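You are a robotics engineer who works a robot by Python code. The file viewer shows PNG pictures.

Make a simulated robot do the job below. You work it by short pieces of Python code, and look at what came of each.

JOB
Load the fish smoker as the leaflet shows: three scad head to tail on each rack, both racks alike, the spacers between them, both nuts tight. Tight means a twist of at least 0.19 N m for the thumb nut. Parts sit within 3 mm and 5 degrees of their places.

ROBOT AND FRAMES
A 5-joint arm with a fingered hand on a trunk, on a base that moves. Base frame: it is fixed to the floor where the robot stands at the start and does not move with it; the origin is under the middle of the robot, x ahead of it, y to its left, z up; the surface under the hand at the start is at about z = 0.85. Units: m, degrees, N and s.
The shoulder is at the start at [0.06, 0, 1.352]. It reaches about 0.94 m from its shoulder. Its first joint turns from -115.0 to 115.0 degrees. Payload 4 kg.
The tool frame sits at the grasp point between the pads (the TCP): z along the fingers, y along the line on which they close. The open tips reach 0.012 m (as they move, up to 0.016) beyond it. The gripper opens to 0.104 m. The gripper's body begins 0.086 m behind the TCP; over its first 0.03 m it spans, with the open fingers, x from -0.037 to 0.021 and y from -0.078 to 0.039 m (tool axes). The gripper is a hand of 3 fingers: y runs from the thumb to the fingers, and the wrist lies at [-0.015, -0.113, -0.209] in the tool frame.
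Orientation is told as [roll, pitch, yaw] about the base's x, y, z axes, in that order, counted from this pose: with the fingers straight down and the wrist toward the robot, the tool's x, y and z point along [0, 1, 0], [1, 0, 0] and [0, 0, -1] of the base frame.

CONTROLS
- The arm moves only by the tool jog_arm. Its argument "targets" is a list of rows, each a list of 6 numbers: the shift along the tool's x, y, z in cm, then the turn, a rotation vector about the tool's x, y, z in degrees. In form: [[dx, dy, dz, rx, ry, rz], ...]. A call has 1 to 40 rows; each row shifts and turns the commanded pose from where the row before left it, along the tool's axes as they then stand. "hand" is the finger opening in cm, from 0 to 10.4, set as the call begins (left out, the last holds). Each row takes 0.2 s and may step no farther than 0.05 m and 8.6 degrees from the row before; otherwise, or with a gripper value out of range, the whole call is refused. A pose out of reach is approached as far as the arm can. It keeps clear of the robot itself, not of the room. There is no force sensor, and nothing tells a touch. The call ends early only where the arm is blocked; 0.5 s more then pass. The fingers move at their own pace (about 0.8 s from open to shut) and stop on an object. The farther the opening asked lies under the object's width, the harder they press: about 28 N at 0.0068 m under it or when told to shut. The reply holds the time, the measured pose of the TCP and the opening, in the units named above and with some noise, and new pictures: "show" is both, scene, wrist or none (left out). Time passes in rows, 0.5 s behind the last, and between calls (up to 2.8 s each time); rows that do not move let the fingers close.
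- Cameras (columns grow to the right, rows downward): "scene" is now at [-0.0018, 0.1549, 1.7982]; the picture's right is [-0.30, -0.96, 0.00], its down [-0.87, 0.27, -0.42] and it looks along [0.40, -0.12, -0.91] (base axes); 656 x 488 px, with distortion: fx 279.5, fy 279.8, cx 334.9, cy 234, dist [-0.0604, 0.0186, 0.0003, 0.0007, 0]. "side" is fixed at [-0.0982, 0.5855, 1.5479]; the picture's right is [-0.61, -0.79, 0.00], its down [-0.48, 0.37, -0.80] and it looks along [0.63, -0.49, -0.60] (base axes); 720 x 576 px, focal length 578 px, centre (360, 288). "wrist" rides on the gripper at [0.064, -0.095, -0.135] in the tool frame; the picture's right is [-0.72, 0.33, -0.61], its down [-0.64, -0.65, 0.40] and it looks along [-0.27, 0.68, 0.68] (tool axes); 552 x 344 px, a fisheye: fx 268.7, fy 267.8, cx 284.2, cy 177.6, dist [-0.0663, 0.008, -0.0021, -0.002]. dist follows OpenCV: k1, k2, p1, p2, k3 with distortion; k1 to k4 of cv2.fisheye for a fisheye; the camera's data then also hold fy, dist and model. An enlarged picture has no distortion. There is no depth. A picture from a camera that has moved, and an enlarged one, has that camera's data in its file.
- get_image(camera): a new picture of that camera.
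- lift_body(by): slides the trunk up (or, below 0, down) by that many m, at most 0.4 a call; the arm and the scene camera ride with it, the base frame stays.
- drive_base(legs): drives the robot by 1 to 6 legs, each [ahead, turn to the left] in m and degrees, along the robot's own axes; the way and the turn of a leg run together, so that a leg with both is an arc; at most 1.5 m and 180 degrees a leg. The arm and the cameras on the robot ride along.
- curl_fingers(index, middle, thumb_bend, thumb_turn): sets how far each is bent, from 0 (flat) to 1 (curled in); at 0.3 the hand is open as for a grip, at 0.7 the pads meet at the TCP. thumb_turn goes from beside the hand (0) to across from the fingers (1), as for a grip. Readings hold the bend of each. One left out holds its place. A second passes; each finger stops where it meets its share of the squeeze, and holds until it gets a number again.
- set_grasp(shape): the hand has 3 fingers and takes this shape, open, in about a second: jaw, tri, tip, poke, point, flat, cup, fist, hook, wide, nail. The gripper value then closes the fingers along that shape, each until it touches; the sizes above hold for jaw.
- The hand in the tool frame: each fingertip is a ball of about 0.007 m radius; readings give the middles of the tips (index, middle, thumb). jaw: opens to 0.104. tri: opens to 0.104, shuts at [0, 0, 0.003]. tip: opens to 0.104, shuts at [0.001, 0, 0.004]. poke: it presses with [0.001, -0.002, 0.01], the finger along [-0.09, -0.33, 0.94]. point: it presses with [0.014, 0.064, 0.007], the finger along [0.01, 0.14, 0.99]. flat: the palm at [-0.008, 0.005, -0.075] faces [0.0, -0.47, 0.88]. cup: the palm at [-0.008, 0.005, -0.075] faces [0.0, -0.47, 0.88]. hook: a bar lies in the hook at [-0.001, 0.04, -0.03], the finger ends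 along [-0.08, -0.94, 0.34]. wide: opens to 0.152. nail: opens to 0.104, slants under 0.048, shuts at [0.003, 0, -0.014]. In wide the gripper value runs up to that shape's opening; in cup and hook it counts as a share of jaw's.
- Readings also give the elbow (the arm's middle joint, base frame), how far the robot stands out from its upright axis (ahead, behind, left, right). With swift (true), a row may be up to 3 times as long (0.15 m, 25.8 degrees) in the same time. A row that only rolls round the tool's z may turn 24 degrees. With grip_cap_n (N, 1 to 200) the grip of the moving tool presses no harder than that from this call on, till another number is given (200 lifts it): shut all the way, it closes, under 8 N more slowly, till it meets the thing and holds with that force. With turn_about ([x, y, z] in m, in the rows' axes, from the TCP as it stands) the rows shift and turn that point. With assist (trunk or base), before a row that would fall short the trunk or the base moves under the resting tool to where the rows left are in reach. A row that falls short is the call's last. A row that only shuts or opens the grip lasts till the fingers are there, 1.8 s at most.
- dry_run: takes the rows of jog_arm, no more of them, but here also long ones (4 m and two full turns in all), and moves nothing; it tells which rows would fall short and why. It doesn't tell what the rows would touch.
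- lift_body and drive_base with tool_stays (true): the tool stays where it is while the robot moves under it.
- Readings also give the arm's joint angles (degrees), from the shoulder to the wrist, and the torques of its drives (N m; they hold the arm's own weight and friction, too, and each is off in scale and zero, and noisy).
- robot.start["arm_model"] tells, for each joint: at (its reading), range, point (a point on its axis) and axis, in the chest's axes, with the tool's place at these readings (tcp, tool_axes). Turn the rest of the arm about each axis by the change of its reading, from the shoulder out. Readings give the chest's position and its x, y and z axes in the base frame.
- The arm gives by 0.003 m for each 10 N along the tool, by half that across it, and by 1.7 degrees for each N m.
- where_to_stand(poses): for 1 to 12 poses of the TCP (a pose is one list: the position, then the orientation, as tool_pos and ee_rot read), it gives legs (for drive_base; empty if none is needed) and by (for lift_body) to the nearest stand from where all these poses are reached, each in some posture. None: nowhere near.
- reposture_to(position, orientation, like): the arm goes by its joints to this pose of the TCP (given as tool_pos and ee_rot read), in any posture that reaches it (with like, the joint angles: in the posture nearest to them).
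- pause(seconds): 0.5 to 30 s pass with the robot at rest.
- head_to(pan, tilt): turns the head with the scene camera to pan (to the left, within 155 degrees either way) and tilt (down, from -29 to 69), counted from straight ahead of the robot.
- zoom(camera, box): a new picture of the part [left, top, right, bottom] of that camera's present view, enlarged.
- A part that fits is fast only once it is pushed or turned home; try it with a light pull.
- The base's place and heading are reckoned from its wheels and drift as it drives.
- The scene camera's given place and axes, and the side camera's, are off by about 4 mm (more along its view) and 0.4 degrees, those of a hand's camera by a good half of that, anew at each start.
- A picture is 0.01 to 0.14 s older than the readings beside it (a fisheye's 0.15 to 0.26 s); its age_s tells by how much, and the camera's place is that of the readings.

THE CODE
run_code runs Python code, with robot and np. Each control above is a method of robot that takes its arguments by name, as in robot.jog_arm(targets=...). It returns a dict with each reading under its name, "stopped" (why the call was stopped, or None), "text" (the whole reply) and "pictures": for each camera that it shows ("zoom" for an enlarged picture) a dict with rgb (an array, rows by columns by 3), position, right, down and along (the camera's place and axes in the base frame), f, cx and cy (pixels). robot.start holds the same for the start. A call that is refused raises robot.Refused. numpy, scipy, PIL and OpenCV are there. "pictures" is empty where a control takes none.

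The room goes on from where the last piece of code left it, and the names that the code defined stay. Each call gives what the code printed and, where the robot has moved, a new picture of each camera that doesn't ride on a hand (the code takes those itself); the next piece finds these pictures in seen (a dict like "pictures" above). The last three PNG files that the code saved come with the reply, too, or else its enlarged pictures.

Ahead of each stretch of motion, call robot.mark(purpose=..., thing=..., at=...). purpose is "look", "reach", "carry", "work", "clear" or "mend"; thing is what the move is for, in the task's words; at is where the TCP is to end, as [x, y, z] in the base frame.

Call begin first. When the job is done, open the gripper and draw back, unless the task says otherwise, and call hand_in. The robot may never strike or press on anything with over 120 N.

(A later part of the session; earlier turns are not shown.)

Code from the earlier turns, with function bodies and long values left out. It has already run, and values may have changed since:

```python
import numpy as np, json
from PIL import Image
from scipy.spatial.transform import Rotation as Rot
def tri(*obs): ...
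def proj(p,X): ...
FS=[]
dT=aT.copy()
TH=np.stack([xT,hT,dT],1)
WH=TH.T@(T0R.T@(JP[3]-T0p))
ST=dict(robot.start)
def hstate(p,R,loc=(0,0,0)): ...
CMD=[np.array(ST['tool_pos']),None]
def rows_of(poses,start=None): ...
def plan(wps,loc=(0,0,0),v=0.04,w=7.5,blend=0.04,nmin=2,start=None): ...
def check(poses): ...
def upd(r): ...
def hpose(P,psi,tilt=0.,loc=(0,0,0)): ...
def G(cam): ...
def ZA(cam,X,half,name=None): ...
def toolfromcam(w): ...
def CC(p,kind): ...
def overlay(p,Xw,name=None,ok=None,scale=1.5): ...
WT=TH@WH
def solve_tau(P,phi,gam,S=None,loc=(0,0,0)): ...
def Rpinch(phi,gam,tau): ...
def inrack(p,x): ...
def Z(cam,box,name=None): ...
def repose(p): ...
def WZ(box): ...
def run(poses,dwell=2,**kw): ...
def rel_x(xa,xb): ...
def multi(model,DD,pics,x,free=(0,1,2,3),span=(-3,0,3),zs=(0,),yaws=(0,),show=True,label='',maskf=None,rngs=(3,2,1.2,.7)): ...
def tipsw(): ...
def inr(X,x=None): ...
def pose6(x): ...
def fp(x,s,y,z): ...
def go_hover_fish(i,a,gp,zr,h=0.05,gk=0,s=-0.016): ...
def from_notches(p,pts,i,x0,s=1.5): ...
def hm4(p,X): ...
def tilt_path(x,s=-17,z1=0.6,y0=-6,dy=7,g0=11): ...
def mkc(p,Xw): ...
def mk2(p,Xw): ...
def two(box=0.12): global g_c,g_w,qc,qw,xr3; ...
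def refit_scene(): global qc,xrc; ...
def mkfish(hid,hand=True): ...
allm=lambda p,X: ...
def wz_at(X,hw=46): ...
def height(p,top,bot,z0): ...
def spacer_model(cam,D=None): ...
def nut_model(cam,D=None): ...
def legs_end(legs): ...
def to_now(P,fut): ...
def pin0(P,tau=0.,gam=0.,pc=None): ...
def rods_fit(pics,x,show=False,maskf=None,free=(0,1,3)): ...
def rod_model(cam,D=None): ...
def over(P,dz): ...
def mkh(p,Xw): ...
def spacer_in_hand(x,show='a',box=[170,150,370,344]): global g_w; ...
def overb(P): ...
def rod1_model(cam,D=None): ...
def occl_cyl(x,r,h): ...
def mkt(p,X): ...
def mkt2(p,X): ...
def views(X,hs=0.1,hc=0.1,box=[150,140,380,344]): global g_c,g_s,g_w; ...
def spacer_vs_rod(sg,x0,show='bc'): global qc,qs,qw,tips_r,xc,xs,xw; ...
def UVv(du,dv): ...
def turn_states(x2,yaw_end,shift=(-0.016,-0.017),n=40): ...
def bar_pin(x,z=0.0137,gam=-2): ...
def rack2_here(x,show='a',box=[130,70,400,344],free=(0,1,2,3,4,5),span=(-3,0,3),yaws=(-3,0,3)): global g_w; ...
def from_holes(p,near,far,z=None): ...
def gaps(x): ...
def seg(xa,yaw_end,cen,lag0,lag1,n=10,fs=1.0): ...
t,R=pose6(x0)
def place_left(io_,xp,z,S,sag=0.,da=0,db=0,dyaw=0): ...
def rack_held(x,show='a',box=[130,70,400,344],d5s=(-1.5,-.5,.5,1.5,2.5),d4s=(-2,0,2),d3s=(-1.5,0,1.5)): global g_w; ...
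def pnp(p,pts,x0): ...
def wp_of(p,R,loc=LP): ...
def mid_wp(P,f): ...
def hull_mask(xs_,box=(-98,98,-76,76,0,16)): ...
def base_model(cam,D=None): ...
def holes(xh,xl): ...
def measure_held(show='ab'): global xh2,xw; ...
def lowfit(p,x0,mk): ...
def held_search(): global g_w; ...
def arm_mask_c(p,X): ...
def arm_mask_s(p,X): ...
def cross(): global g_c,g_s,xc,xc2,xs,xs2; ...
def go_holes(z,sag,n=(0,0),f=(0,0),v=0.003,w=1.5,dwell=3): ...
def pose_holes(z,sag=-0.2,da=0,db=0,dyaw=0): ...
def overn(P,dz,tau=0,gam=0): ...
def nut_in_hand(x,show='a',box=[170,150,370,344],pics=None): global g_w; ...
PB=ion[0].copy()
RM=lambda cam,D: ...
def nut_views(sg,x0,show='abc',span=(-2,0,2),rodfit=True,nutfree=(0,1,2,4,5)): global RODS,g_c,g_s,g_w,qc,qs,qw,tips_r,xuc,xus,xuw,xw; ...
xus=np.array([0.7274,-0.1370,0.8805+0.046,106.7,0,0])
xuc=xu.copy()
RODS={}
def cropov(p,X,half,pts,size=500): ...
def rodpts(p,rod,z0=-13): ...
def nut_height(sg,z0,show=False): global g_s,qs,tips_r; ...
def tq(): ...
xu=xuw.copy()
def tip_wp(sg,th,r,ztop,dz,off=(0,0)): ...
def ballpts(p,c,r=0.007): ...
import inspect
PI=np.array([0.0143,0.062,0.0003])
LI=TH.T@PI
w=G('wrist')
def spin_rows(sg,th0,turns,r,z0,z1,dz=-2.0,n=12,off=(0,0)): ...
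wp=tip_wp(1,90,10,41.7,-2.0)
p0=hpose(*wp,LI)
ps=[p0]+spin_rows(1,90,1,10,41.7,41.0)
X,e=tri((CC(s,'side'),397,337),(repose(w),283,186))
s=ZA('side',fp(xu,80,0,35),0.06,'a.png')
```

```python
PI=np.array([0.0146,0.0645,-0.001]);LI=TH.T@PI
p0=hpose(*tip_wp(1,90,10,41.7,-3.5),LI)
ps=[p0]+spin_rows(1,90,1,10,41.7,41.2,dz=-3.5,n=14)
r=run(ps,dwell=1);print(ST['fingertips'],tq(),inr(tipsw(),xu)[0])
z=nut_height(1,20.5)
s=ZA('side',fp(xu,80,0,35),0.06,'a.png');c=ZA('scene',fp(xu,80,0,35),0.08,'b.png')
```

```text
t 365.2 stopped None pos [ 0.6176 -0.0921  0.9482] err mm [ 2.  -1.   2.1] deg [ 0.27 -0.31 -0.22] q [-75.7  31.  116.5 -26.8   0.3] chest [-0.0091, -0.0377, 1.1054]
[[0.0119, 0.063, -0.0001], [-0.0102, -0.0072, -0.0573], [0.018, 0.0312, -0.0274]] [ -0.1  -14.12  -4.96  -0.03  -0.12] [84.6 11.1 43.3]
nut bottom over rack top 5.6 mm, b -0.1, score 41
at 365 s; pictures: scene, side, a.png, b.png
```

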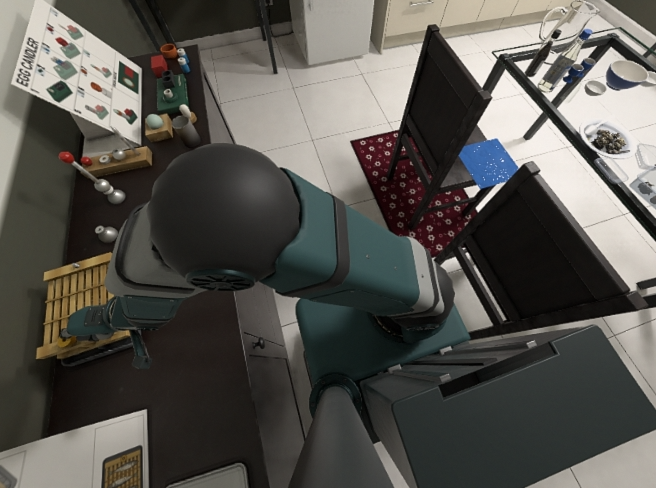

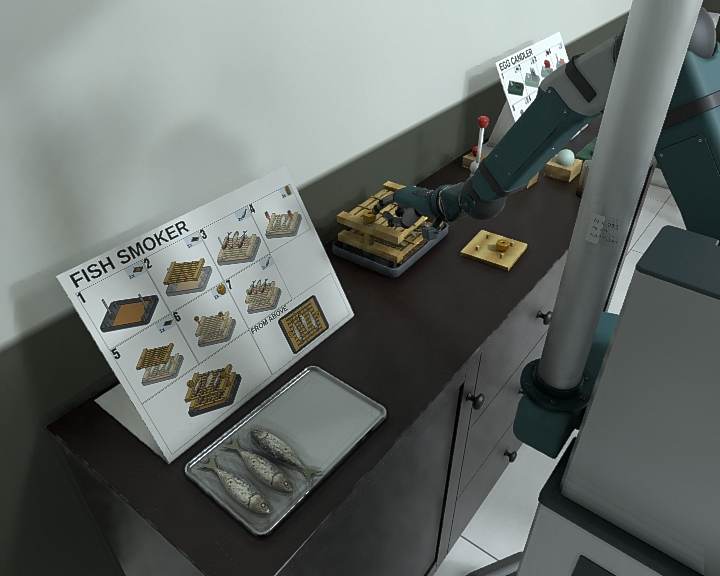

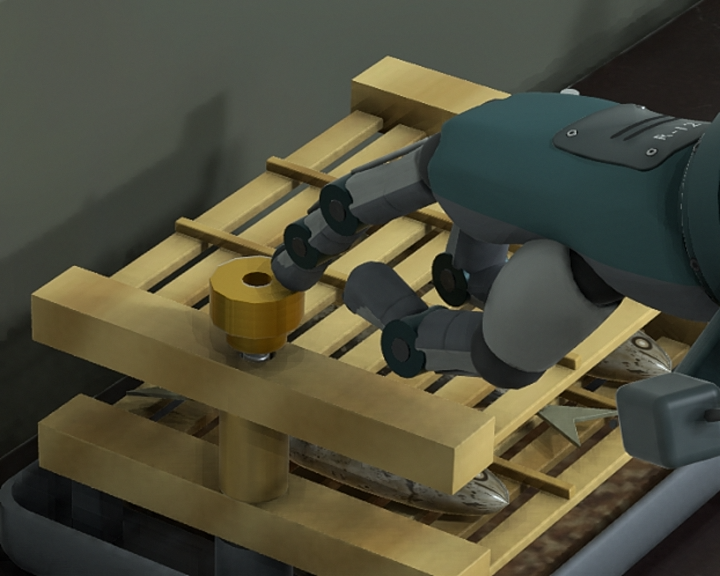

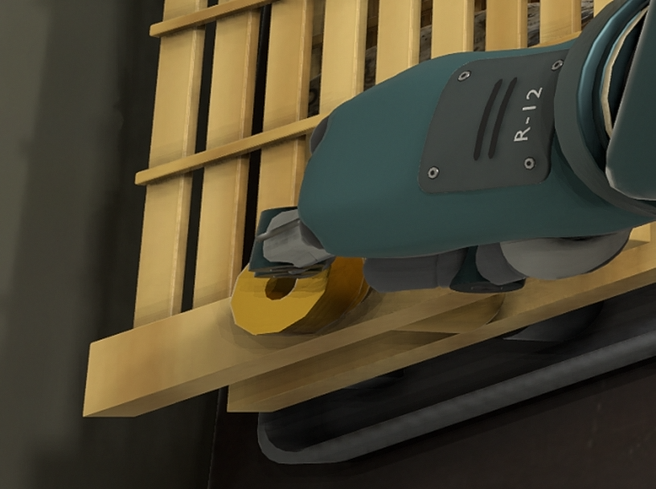

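```python
s=ZA('side',fp(xu,86,0,32),0.02,None);n0=s['rgb'].copy();Image.fromarray(n0).save('a.png')
c=ZA('scene',fp(xu,86,0,32),0.02,'b.png')
l=Z('side',[175,270,255,360],'c.png')
```

```text
at 365 s; pictures: a.png, b.png, c.png
```

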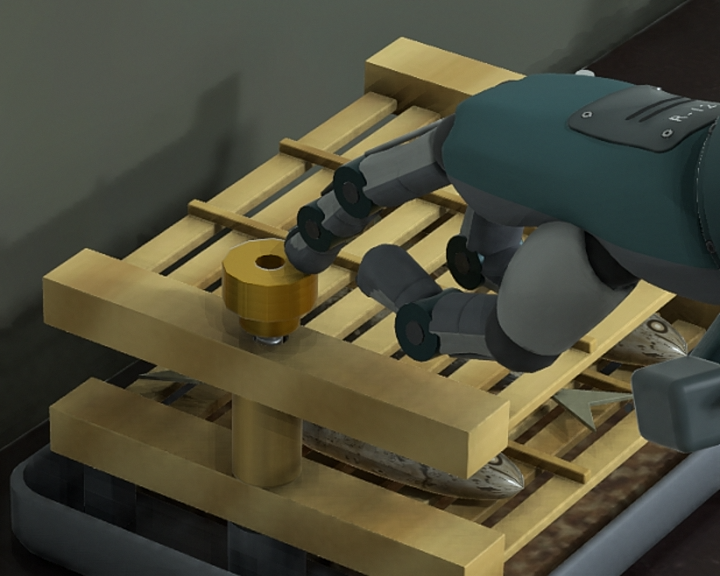

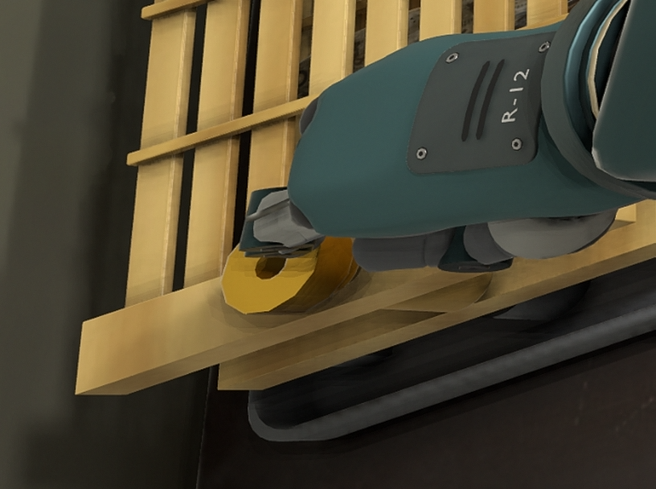

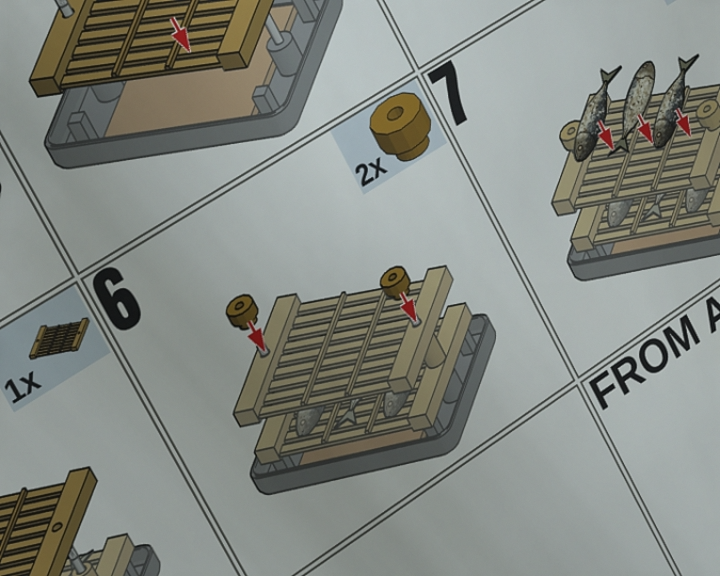

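```python
from scipy.ndimage import map_coordinates,gaussian_filter1d
def nut_phase(sg,zb,name=None):
    g=CC(ZA('side',fp(xu,sg*86,0,32),0.02),'side');q=inrack(g,xus)
    c=np.r_[RODS[sg][:2]+[0.0003,0.0003],0]
    d=q['position']-c;a0=np.degrees(np.arctan2(d[1],d[0]))
    th=a0+np.arange(-70,70.1,1.0);zz=zb/1000+np.linspace(0.0095,0.0185,16)
    X=np.array([[c[0]+.0138*np.cos(np.radians(t)),c[1]+.0138*np.sin(np.radians(t)),z] for z in zz for t in th])
    u=proj(q,X);im=g['rgb'].astype(float)[...,:2].sum(2)
    I=map_coordinates(im,[u[:,1],u[:,0]],order=1).reshape(len(zz),-1);pr=np.median(I,0)
    gr=np.abs(gaussian_filter1d(pr,1.2,order=1));m=np.abs(th-a0)<58
    ph=np.angle(np.sum((gr*np.exp(1j*np.radians(12*th)))[m]))/12
    pk=[(round(th[i]),round(gr[i],1)) for i in range(1,len(th)-1) if gr[i]>gr[i-1] and gr[i]>=gr[i+1] and gr[i]>.7]
    print('phase %.1f'%(np.degrees(ph)%30),pk)
    if name:
        cc=proj(q,np.array([[c[0],c[1],zb/1000+.012]]))[0].astype(int)
        Image.fromarray(g['rgb'][max(cc[1]-90,0):cc[1]+90,max(cc[0]-110,0):cc[0]+110]).resize((880,720),Image.BICUBIC).save(name)
    return np.degrees(ph)%30
nut_phase(1,21.6,'a.png');nut_phase(1,21.6)
```

```text
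phase 13.8 [(-31, np.float64(5.4)), (-23, np.float64(2.4)), (-6, np.float64(7.6)), (1, np.float64(1.4)), (4, np.float64(4.9)), (7, np.float64(2.5)), (11, np.float64(2.6)), (15, np.float64(2.1)), (31, np.float64(0.8)), (34, np.float64(3.5)), (42, np.float64(2.2)), (49, np.float64(1.1)), (59, np.float64(1.4)), (75, np.float64(5.3)), (83, np.float64(0.8)), (87, np.float64(0.9)), (93, np.float64(1.1)), (97, np.float64(2.2)), (103, np.float64(2.1))]
phase 14.4 [(-31, np.float64(5.4)), (-23, np.float64(2.9)), (-6, np.float64(7.4)), (1, np.float64(1.6)), (4, np.float64(4.5)), (7, np.float64(2.1)), (11, np.float64(2.2)), (13, np.float64(2.3)), (31, np.float64(1.2)), (34, np.float64(3.6)), (43, np.float64(1.9)), (50, np.float64(1.2)), (59, np.float64(1.4)), (75, np.float64(5.2)), (84, np.float64(0.9)), (93, np.float64(0.9)), (97, np.float64(2.3)), (103, np.float64(2.0))]
at 365 s; pictures: a.png
```

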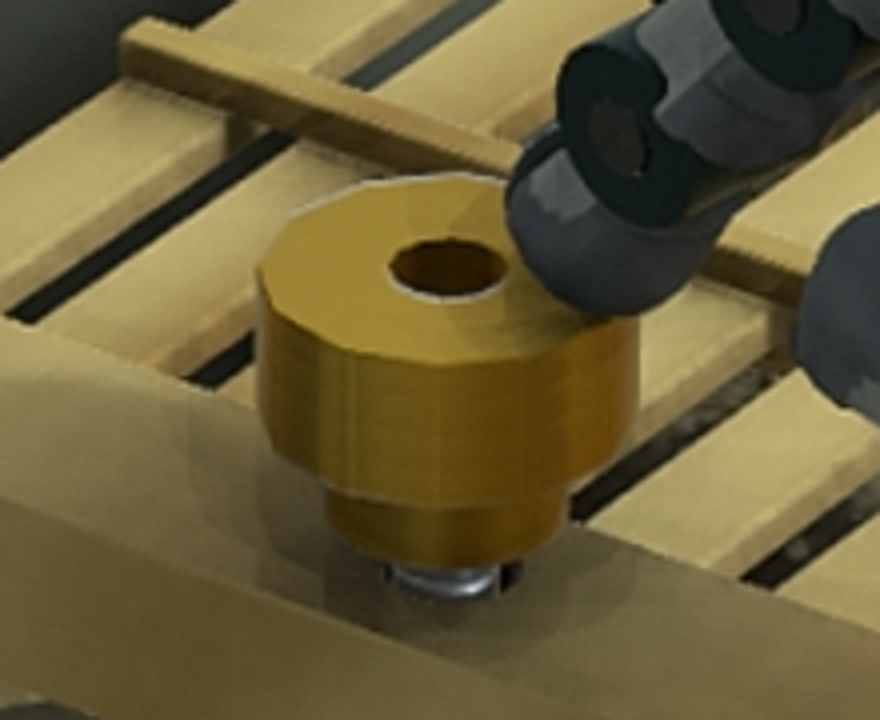

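```python
def nut_phase(sg,zb,name=None,cams=('side','scene')):
    out=[];ims=[]
    for cam in cams:
        g=CC(ZA(cam,fp(xu,sg*86,0,32),0.02),cam);q=inrack(g,xus if cam=='side' else xuc)
        c=np.r_[RODS[sg][:2],zb/1000+.0202]
        # rectified top
        k=20;xs=(np.arange(800)-399.5)/k/1000
        A,B=np.meshgrid(xs,xs);X=np.c_[c[0]-A.ravel(),c[1]+B.ravel(),np.full(A.size,c[2])]
        u=proj(q,X);R=np.stack([map_coordinates(g['rgb'][...,i].astype(float),[u[:,1],u[:,0]],order=3).reshape(800,800) for i in range(3)],2)
        ims.append(np.clip(R,0,255).astype(np.uint8))
    im=np.hstack(ims)
    if name: Image.fromarray(im).save(name)
    return ims
top0=nut_phase(1,21.6,'a.png')
```

```text
at 365 s; pictures: a.png
```

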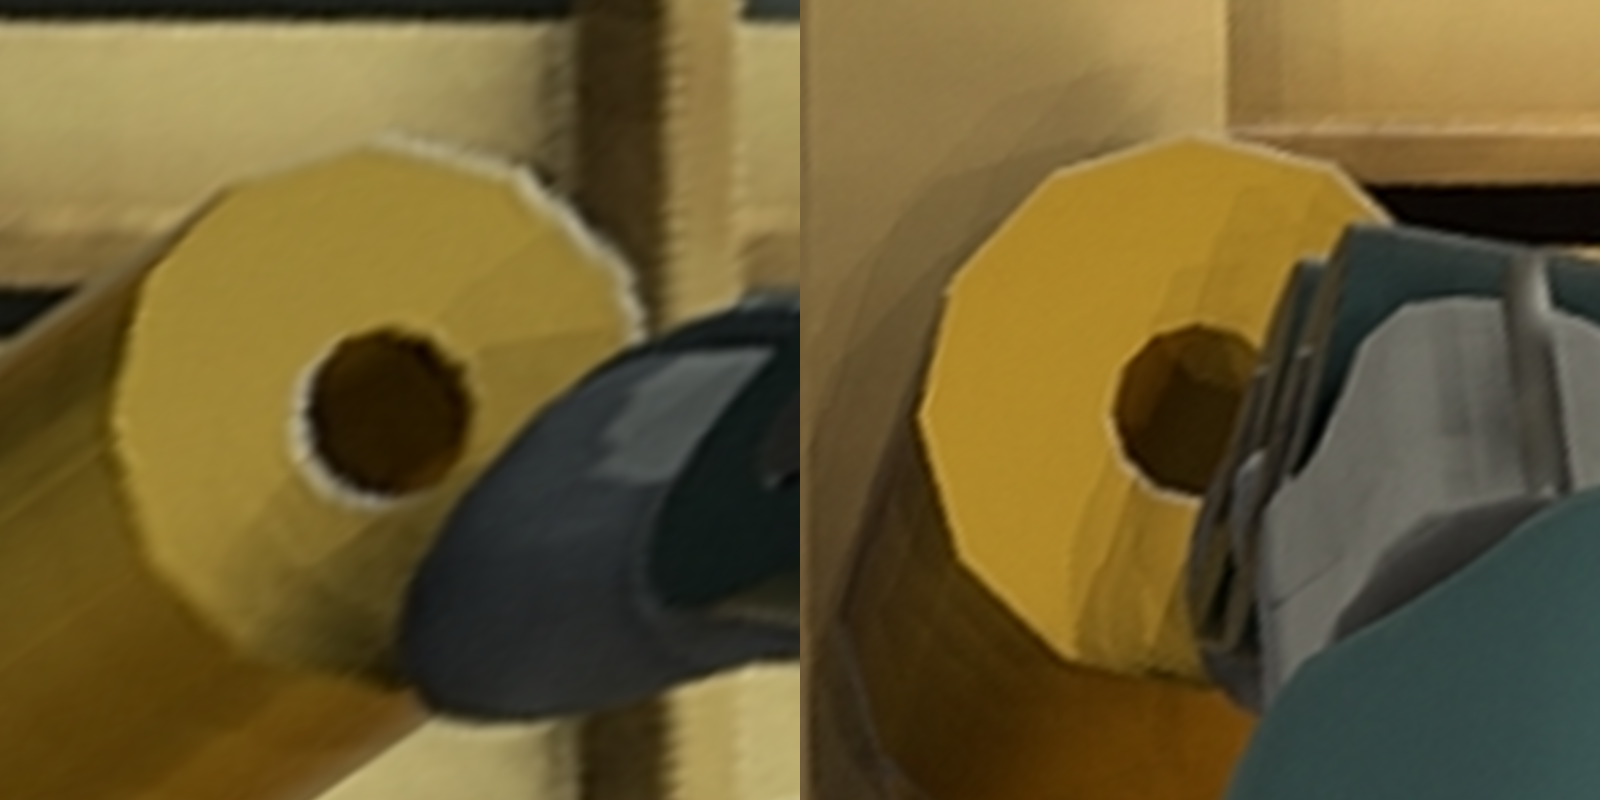

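```python
ps=[hpose(*tip_wp(1,t,10,41.2,-3.5),LI) for t in (67,45)]
r=run(ps,dwell=1);print(ST['fingertips'],tq(),inr(tipsw(),xu)[0])
top1=nut_phase(1,21.6,'a.png')
```

```text
t 366.1 stopped None pos [ 0.6175 -0.0861  0.9464] err mm [ 0.9 -1.9  0.3] deg [ 0.27 -0.6  -0.38] q [-76.3  31.  116.6 -27.2   0.4] chest [-0.0094, -0.0378, 1.1054]
[[0.0134, 0.0621, 0.0003], [-0.0102, -0.0072, -0.0573], [0.018, 0.0312, -0.0274]] [ -0.78 -13.04  -5.13  -0.08  -0.13] [93.3  8.4 42.6]
at 366 s; pictures: scene, side, a.png
```

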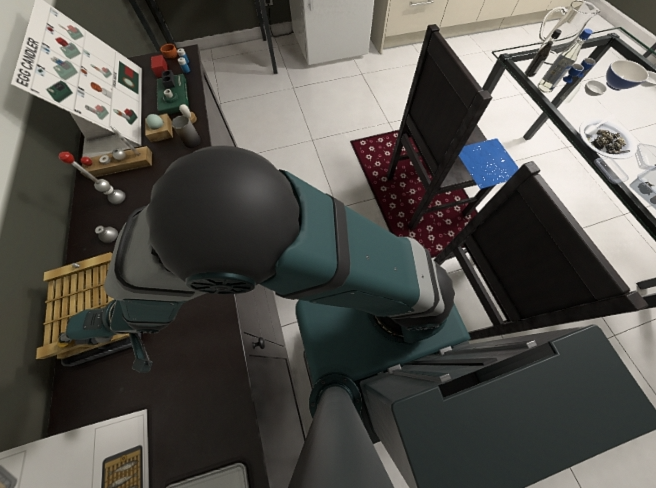

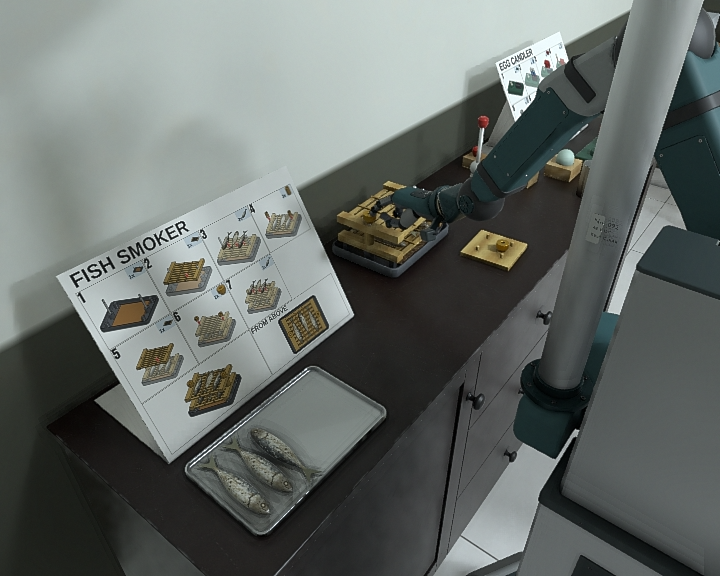

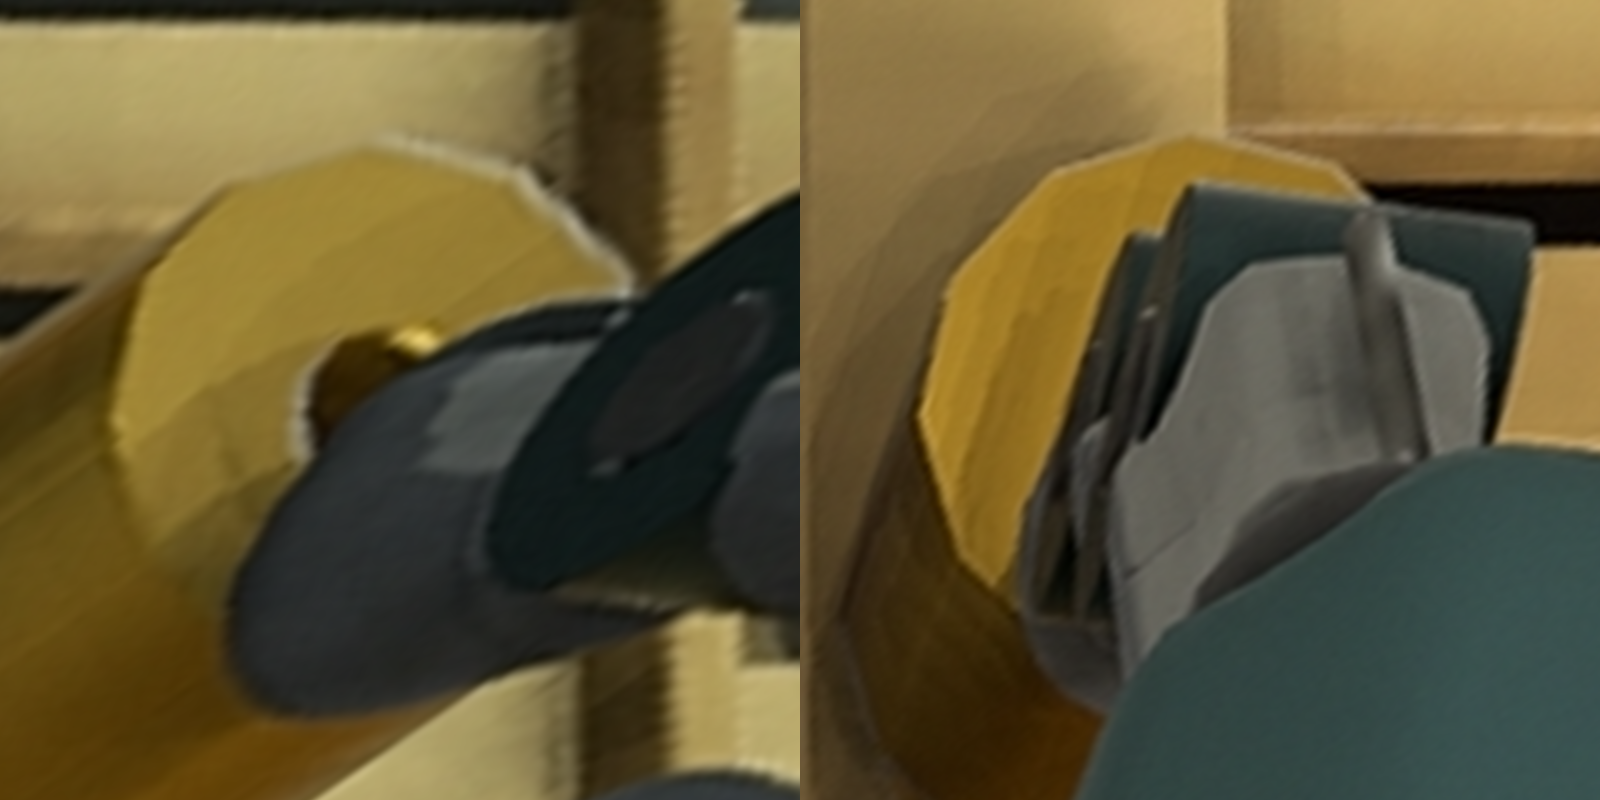

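```python
g1=CC(ZA('side',fp(xu,86,0,32),0.02),'side');q1=inrack(g1,xus)
t=(tipsw()-xu[:3])@pose6(xu)[1];print(np.round(t*1000,1))
from PIL import ImageDraw
im=Image.fromarray(g1['rgb']).resize((1440,1152),Image.BICUBIC);d=ImageDraw.Draw(im)
for X,col in ((t[0],'red'),(np.r_[t[0][:2],.0487],'lime'),(t[2],'red')):
    u=proj(q1,X[None])[0]*2+.5;rr=2*0.007*q1['f']/np.linalg.norm(X-q1['position']);d.ellipse([u[0]-rr,u[1]-rr,u[0]+rr,u[1]+rr],outline=col)
im.crop((380,300,1000,800)).save('a.png')
for b,f,k in FS: print(b,np.round(1000*np.array(f),0).tolist(),k)
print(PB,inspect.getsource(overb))
```

```text
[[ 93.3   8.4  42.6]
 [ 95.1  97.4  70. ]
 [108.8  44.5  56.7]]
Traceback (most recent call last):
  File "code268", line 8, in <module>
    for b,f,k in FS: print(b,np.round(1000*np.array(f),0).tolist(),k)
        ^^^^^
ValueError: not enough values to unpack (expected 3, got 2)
at 366 s; pictures: a.png
```

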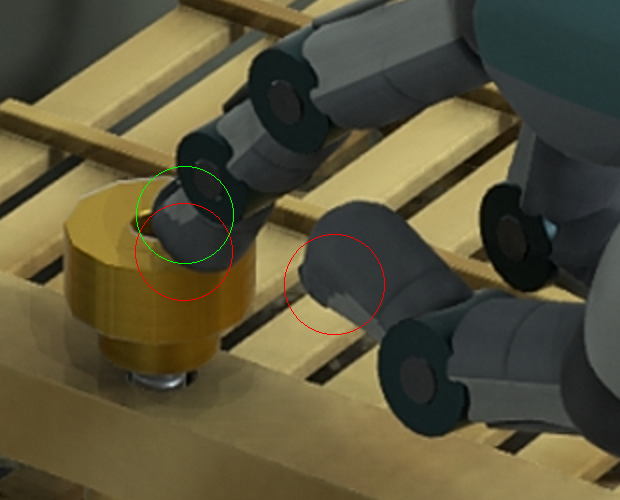

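```python
for e in FS: print(e[0],np.round(1000*np.array(e[1]),0).tolist(),e[2:] )
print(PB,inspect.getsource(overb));print(WT,dT,WH)
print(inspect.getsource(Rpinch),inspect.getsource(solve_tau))
```

```text
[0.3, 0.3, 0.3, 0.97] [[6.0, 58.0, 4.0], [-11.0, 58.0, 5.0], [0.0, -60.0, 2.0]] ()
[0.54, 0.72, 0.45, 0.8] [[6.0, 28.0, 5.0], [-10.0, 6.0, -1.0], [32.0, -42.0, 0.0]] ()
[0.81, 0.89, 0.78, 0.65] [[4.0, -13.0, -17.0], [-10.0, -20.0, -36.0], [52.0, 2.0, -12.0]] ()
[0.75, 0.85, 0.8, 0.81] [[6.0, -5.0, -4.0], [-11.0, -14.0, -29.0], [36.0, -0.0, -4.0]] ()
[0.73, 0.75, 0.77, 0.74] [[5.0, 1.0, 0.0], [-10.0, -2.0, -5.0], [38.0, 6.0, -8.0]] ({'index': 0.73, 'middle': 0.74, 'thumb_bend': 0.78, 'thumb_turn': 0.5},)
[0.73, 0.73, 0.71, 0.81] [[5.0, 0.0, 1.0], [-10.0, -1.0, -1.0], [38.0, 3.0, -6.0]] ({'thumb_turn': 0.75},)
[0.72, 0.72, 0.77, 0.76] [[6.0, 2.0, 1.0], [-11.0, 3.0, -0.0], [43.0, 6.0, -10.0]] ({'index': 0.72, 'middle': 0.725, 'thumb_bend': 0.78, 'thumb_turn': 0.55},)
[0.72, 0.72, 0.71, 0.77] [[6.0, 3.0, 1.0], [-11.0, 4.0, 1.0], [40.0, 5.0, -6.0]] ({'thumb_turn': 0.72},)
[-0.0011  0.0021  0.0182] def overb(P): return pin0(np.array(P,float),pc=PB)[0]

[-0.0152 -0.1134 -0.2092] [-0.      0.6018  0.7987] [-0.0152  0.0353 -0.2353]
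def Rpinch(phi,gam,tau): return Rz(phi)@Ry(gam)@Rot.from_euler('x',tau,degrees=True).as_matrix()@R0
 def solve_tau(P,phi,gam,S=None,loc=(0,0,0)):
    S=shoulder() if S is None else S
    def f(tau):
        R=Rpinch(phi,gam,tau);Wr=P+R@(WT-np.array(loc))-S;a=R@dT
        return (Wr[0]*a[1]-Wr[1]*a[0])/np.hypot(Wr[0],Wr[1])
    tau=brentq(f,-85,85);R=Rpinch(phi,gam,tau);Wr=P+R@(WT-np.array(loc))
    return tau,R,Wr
at 366 s; pictures: none, as the robot has not moved
```

```python
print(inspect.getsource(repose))
g_w=WZ([170,110,400,344])
mo=occl_cyl(np.r_[fp(xu,86.9,-.7,21.6),xu[3:]],16,22)
xw=xu.copy();tips_r=(tipsw()-xu[:3])@pose6(xu)[1]
Image.fromarray(g_w['rgb']).save('b.png')
p2,R2=toolfromcam(G('wrist'));print('cam-derived tool err',np.round(1000*(p2-CMD[0]),1),np.round(Rot.from_matrix(R2@CMD[1].T).as_rotvec(degrees=True),2))
t,R=pose6(xu);overlay(g_w,RM(R.T@(g_w['position']-t))[0]@R.T+t,'a.png')
```

```text
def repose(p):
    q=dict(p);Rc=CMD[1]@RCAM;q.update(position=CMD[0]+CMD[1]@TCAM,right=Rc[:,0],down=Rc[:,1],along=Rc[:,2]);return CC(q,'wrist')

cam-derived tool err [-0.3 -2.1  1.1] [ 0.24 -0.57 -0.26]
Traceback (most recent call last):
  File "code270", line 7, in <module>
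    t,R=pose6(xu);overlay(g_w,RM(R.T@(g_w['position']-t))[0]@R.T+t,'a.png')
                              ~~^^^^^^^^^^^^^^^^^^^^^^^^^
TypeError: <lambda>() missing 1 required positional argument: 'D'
at 366 s; pictures: b.png
```

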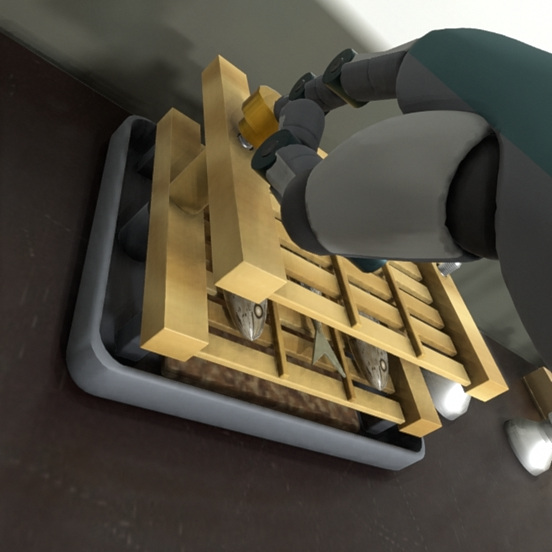

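```python
import cv2
poly=np.array([[238,80],[300,45],[552,0],[552,360],[440,280],[380,280],[300,262],[272,215],[245,175],[232,130]],np.int32)
MM=np.ones(g_w['rgb'].shape[:2],np.uint8);cv2.fillPoly(MM,[poly],0)
def mk_(p,X):
    u=np.clip(np.round(proj(p,X)).astype(int),0,551);return MM[u[:,1],u[:,0]]>0
xw_=multi(RM,{},[g_w],xu,free=(0,1,2,3,4,5),span=(-5,0,5),maskf=mk_,show='a',rngs=(3,2,1.2,.7),label='w')
print(inr(tipsw(),xw_), rel_x(xu,xw_))
```

```text
w 1011 [  0.7084  -0.1555   0.9235 106.1735   0.739   -0.0536] n [108] med 0.19 score 64 {}
[[ 90.6   9.8  45.4]
 [ 92.4  99.2  71.7]
 [106.1  46.1  59. ]] [ 0.0027 -0.0007 -0.003  -0.0721  0.739  -0.0536]
at 366 s; pictures: a.png
```

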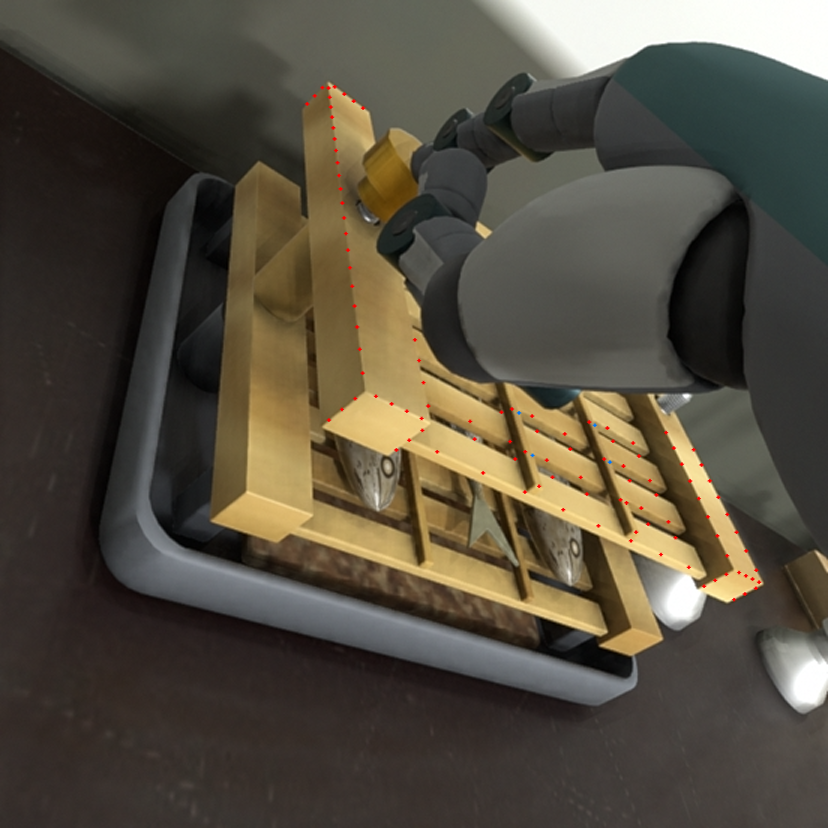

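```python
ps=[hpose(*tip_wp(1,t,10.5,41.2,dz,off=(0,-0.7)),LI) for t,dz in ((35,-5.5),(15,-7.5),(-10,-7.5),(-35,-7.5),(-60,-7.5),(-85,-7.5))]
r=run(ps,dwell=1);print(ST['fingertips'],tq(),inr(tipsw(),xu)[0])
top2=nut_phase(1,21.6,'a.png');z=nut_height(1,20.5);s=ZA('side',fp(xu,80,0,35),0.06,'b.png')
```

```text
t 367.9 stopped None pos [ 0.6361 -0.0813  0.9464] err mm [0.3 3.7 4.3] deg [-0.   -1.1   0.25] q [-76.6  33.4 112.9 -26.4   0. ] chest [-0.0103, -0.0371, 1.1051]
[[0.0155, 0.064, -0.0009], [-0.0102, -0.0072, -0.0573], [0.018, 0.0312, -0.0274]] [  1.47 -12.3   -5.42   0.29  -0.2 ] [ 88.8 -11.7  40.4]
nut bottom over rack top 5.6 mm, b 0.0, score 37
at 368 s; pictures: scene, side, a.png, b.png
```

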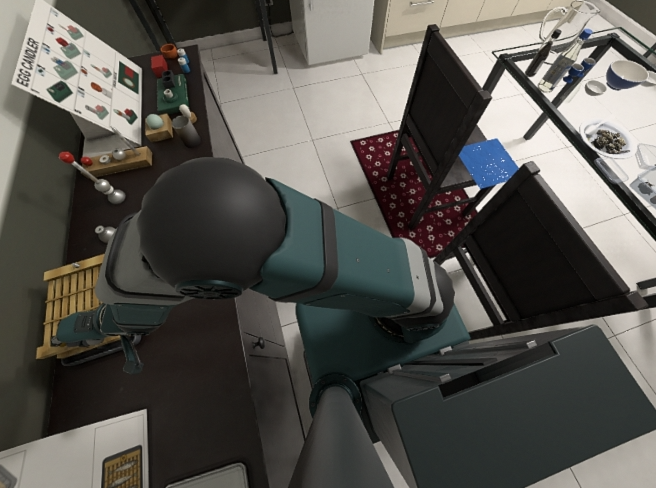

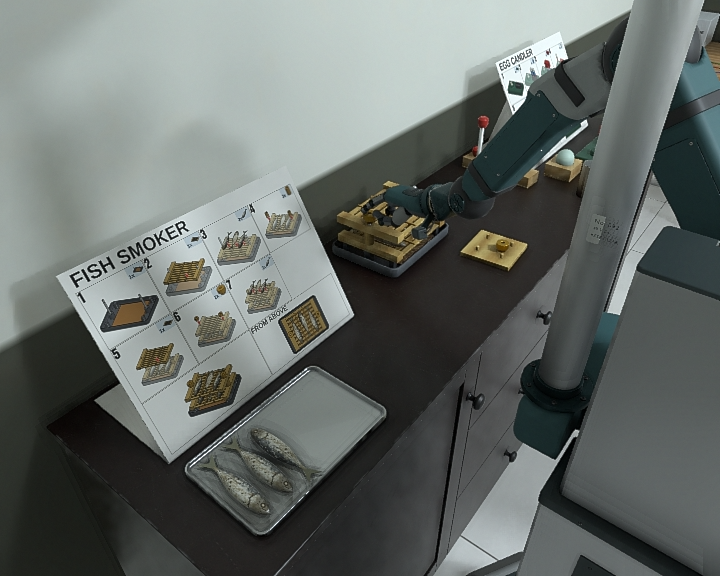

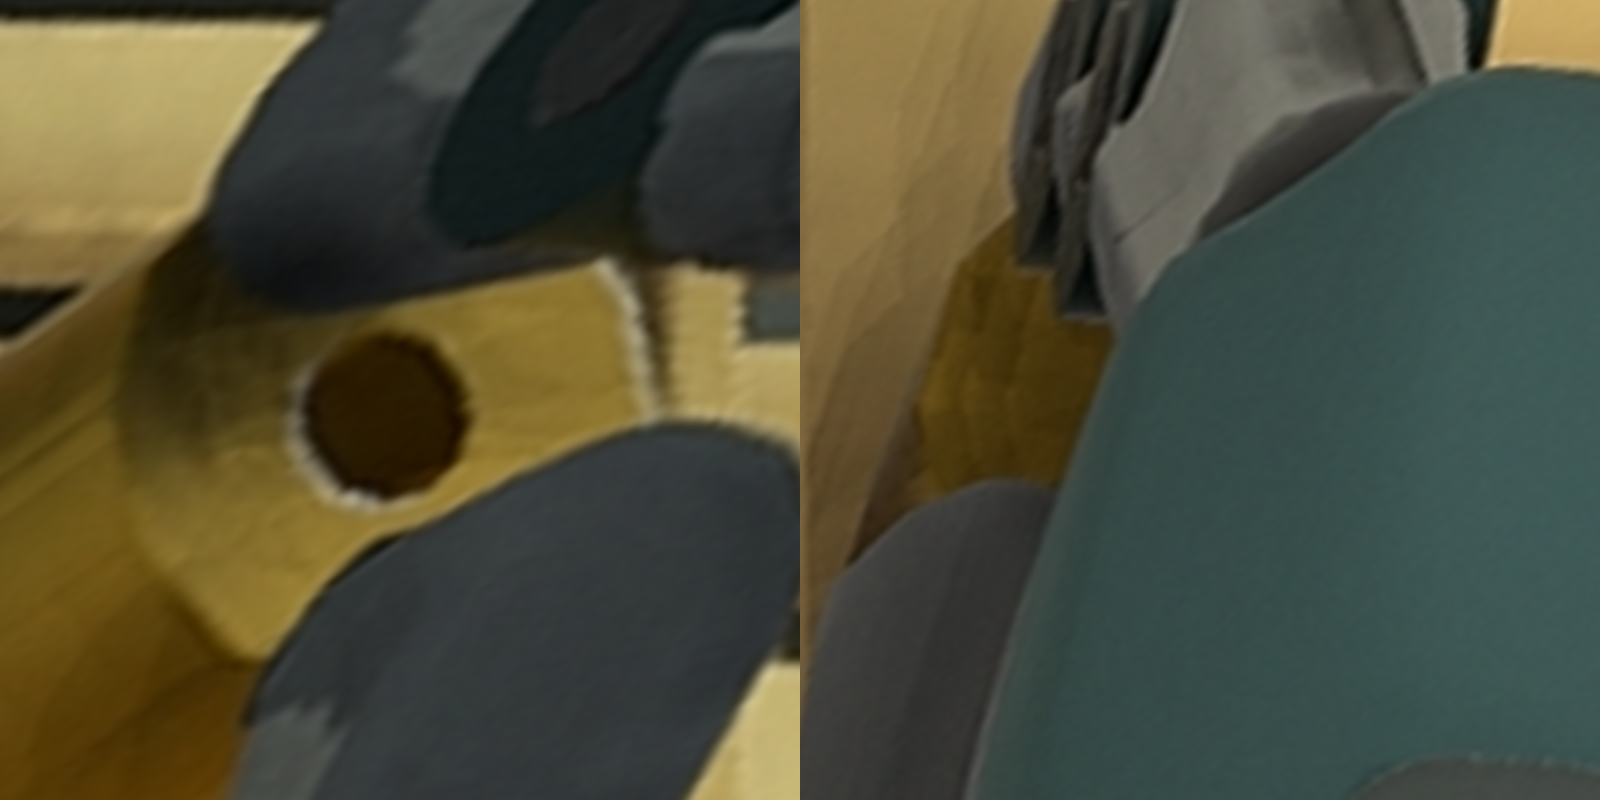

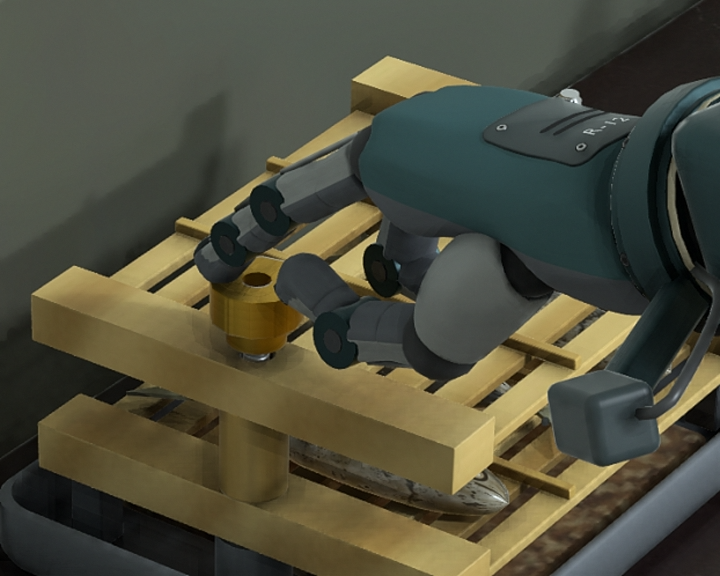

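```python
NC={1:(87.2,-0.1),-1:(-87.1,-0.1)}
PT=np.array([0.0005,0.001,0.0035]);LT=TH.T@PT
def nutP(sg,zb,dz=0,off=(0,0)): return fp(xu,NC[sg][0]+off[0],NC[sg][1]+off[1],zb+14.2+dz)
for g in (0,6,10,14):
    print(g,[(t,round(pin0(nutP(1,21.6),t,g,pc=PT)[1]['phi'],1),round(pin0(nutP(1,21.6),t,g,pc=PT)[1]['roll']),round(pin0(nutP(1,21.6),t,g,pc=PT)[0][2])) for t in (-50,-43,-30,0,30,43,50)])
P0,psi,tilt,_=hstate(*CMD,LT)
wps=[(P0+[0,0,0.022],psi,tilt),pin0(nutP(1,21.6,30),-8,5,pc=PT)[0]]
ps=plan(wps,LT,v=0.03,blend=0.015);check(ps)
for p in ps: print(inr(p[0]+np.array(ST['fingertips'])@p[1].T,xu)[[0,2]].tolist())
```

```text
0 [(-50, 49.4, 63, 59), (-43, 45.8, 57, 54), (-30, 36.5, 44, 46), (0, 0.4, 0, 37), (30, -34.9, -44, 46), (43, -43.7, -57, 54), (50, -47.1, -63, 59)]
6 [(-50, 52.5, 68, 55), (-43, 49.3, 62, 50), (-30, 40.4, 49, 41), (0, 0.4, 0, 31), (30, -38.6, -49, 41), (43, -47.0, -62, 50), (50, -49.9, -68, 55)]
10 [(-50, 54.8, 72, 52), (-43, 52.0, 66, 47), (-30, 43.6, 53, 38), (0, 0.4, 0, 27), (30, -41.7, -53, 38), (43, -49.5, -66, 47), (50, -52.1, -72, 52)]
14 [(-50, 57.5, 76, 50), (-43, 55.1, 71, 45), (-30, 47.4, 57, 35), (0, 0.4, 0, 23), (30, -45.3, -57, 35), (43, -52.5, -71, 45), (50, -54.6, -76, 50)]
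n 7 reach 0.449..0.595 roll [ 0. 15.] az [-0.  1.]
[[88.8, -11.7, 51.0], [102.7, 26.2, 63.3]]
[[89.9, -19.9, 61.8], [103.2, 17.4, 76.5]]
[[92.0, -32.2, 62.7], [104.0, 3.8, 81.2]]
[[94.2, -43.7, 62.6], [104.9, -9.3, 84.7]]
[[96.6, -54.2, 62.6], [105.9, -21.8, 88.0]]
[[98.3, -60.7, 62.6], [106.6, -29.8, 90.2]]
[[99.2, -63.8, 62.6], [107.0, -33.8, 91.2]]
at 368 s; pictures: none, as the robot has not moved
```

```python
robot.mark(purpose='reach',thing='left thumb nut',at=[float(v) for v in nutP(1,21.6)])
r=run(ps,dwell=0)
r=robot.set_grasp(shape='tip');upd(r);print(r['fingertips'],r['width'],r['stopped'])
GN=8.;TN=45.
def npose(sg,zb,tau,dz=0,off=(0,0),gam=None): return hpose(*pin0(nutP(sg,zb,dz,off),tau,GN if gam is None else gam,pc=PT)[0],LT)
ps=[npose(1,21.6,t,dz,gam=g) for t,dz,g in ((-10,29,5.5),(-14,27,6),(-19,24,7),(-24,21,7.5),(-29,18,8),(-34,14.5,8),(-38.5,11,8),(-42,8,8),(-44,5.5,8),(-45,4,8))];check(ps)
print(np.round(rows_of(ps),1))
```

```text
t 369.7 stopped None pos [ 0.6836 -0.0752  0.9955] err mm [ 0.1 -0.4 -0.4] deg [-0.   -0.   -0.01] q [-78.   40.7  75.7  30.7 -14.8] chest [-0.0095, -0.037, 1.1061]
[[0.0008, 0.0589, 0.0022], [-0.0087, -0.0045, -0.0481], [0.0013, -0.0548, 0.0031]] 0.1002 None
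n 10 reach 0.517..0.594 roll [19. 66.] az [1. 4.]
[[ 0.   0.   0.1 -0.  -2.3 -3.2]
 [ 0.1  0.   0.2 -0.8 -4.6 -6. ]
 [ 0.1  0.   0.3 -1.1 -5.8 -7.2]
 [ 0.1  0.   0.3 -1.8 -5.8 -5.9]
 [ 0.1  0.   0.3 -1.9 -5.7 -4.9]
 [ 0.2  0.   0.3 -2.1 -5.6 -3.4]
 [ 0.2  0.   0.3 -1.8 -4.9 -2.4]
 [ 0.2  0.   0.2 -1.3 -3.8 -1.5]
 [ 0.2  0.   0.2 -0.7 -2.1 -0.7]
 [ 0.1  0.   0.1 -0.3 -1.1 -0.3]]
at 371 s; pictures: scene, side
```

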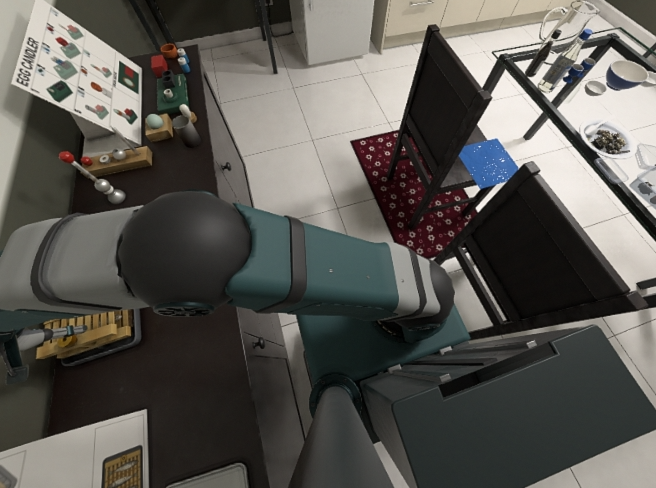

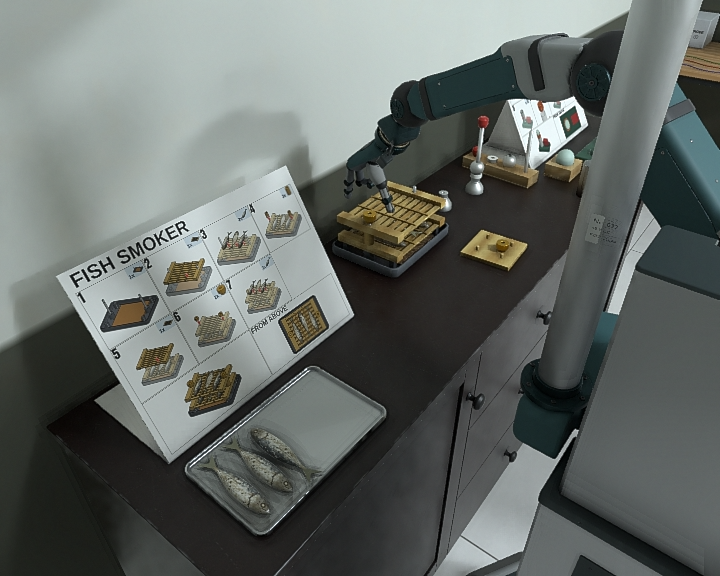

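```python
def resample(f,w=8.2,v=0.03,n0=200,ease=(2,2.5)):
    """f(s), s in 0..1 -> pose; eased rows"""
    S=np.linspace(0,1,n0);PS=[f(s) for s in S]
    ds=[max(np.linalg.norm(PS[i+1][0]-PS[i][0])/v,Rot.from_matrix(PS[i][1].T@PS[i+1][1]).magnitude()*57.3/w,1e-9) for i in range(n0-1)]
    s=np.r_[0,np.cumsum(ds)];L=s[-1];n=max(1,int(np.ceil(L)))
    while True:
        wt=np.minimum(1,np.minimum((np.arange(n)+1)/ease[0],(n-np.arange(n))/ease[1]))
        if L/wt.sum()<=1: break
        n+=1
    return [f(np.interp(x,s,S)) for x in np.cumsum(wt)/wt.sum()*L]
for t in (-45,0,45):
    p,R=npose(1,16,t);print(t,'cam',inr(p+R@[.064,-.095,-.135],xu),'knuckle',inr(p+R@[-.028,.04,-.035],xu),'thumb base',inr(p+R@[.02,-.06,-.06],xu),inr(p+R@[-.02,-.06,-.06],xu))
ps=resample(lambda s:npose(1,21.6,-8-37*s,30-26*s,gam=5+3*s),n0=40);check(ps)
r=run(ps,dwell=2,hand=4.2);print(ST['fingertips'],inr(tipsw(),xu))
s=ZA('side',fp(xu,80,0,35),0.06,'a.png');c=ZA('scene',fp(xu,80,0,35),0.08,'b.png');g_w=WZ([150,140,380,344]);Image.fromarray(g_w['rgb']).save('c.png')
```

```text
-45 cam [153.1 154.   96.1] knuckle [119.1 -32.9  71.7] thumb base [102.7  79.6  69.5] [81.9 60.  97.5]
0 cam [168.9  55.5 180.7] knuckle [ 47.8 -34.7  62.9] thumb base [120.   44.2 101.6] [ 81.5  55.1 101.6]
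45 cam [133.4  79.5 185. ] knuckle [31.4 26.4 31.8] thumb base [121.7  50.   96.8] [113.5  77.3  68.8]
n 9 reach 0.517..0.593 roll [18. 66.] az [1. 4.]
t 373.0 stopped None pos [ 0.6839 -0.0727  0.9689] err mm [ 1.7  1.1 -0.3] deg [0.14 0.02 0.03] q [-80.9  36.3  96.7  -3.  -66. ] chest [-0.0095, -0.0371, 1.1061]
[[-0.0001, 0.028, 0.0038], [-0.0086, -0.0041, -0.0474], [-0.0002, -0.0287, 0.0028]] [[102.2 -22.3  36.3]
 [111.8  16.3  82.5]
 [ 70.3  23.8  44.9]]
at 373 s; pictures: scene, side, a.png, b.png, c.png
```

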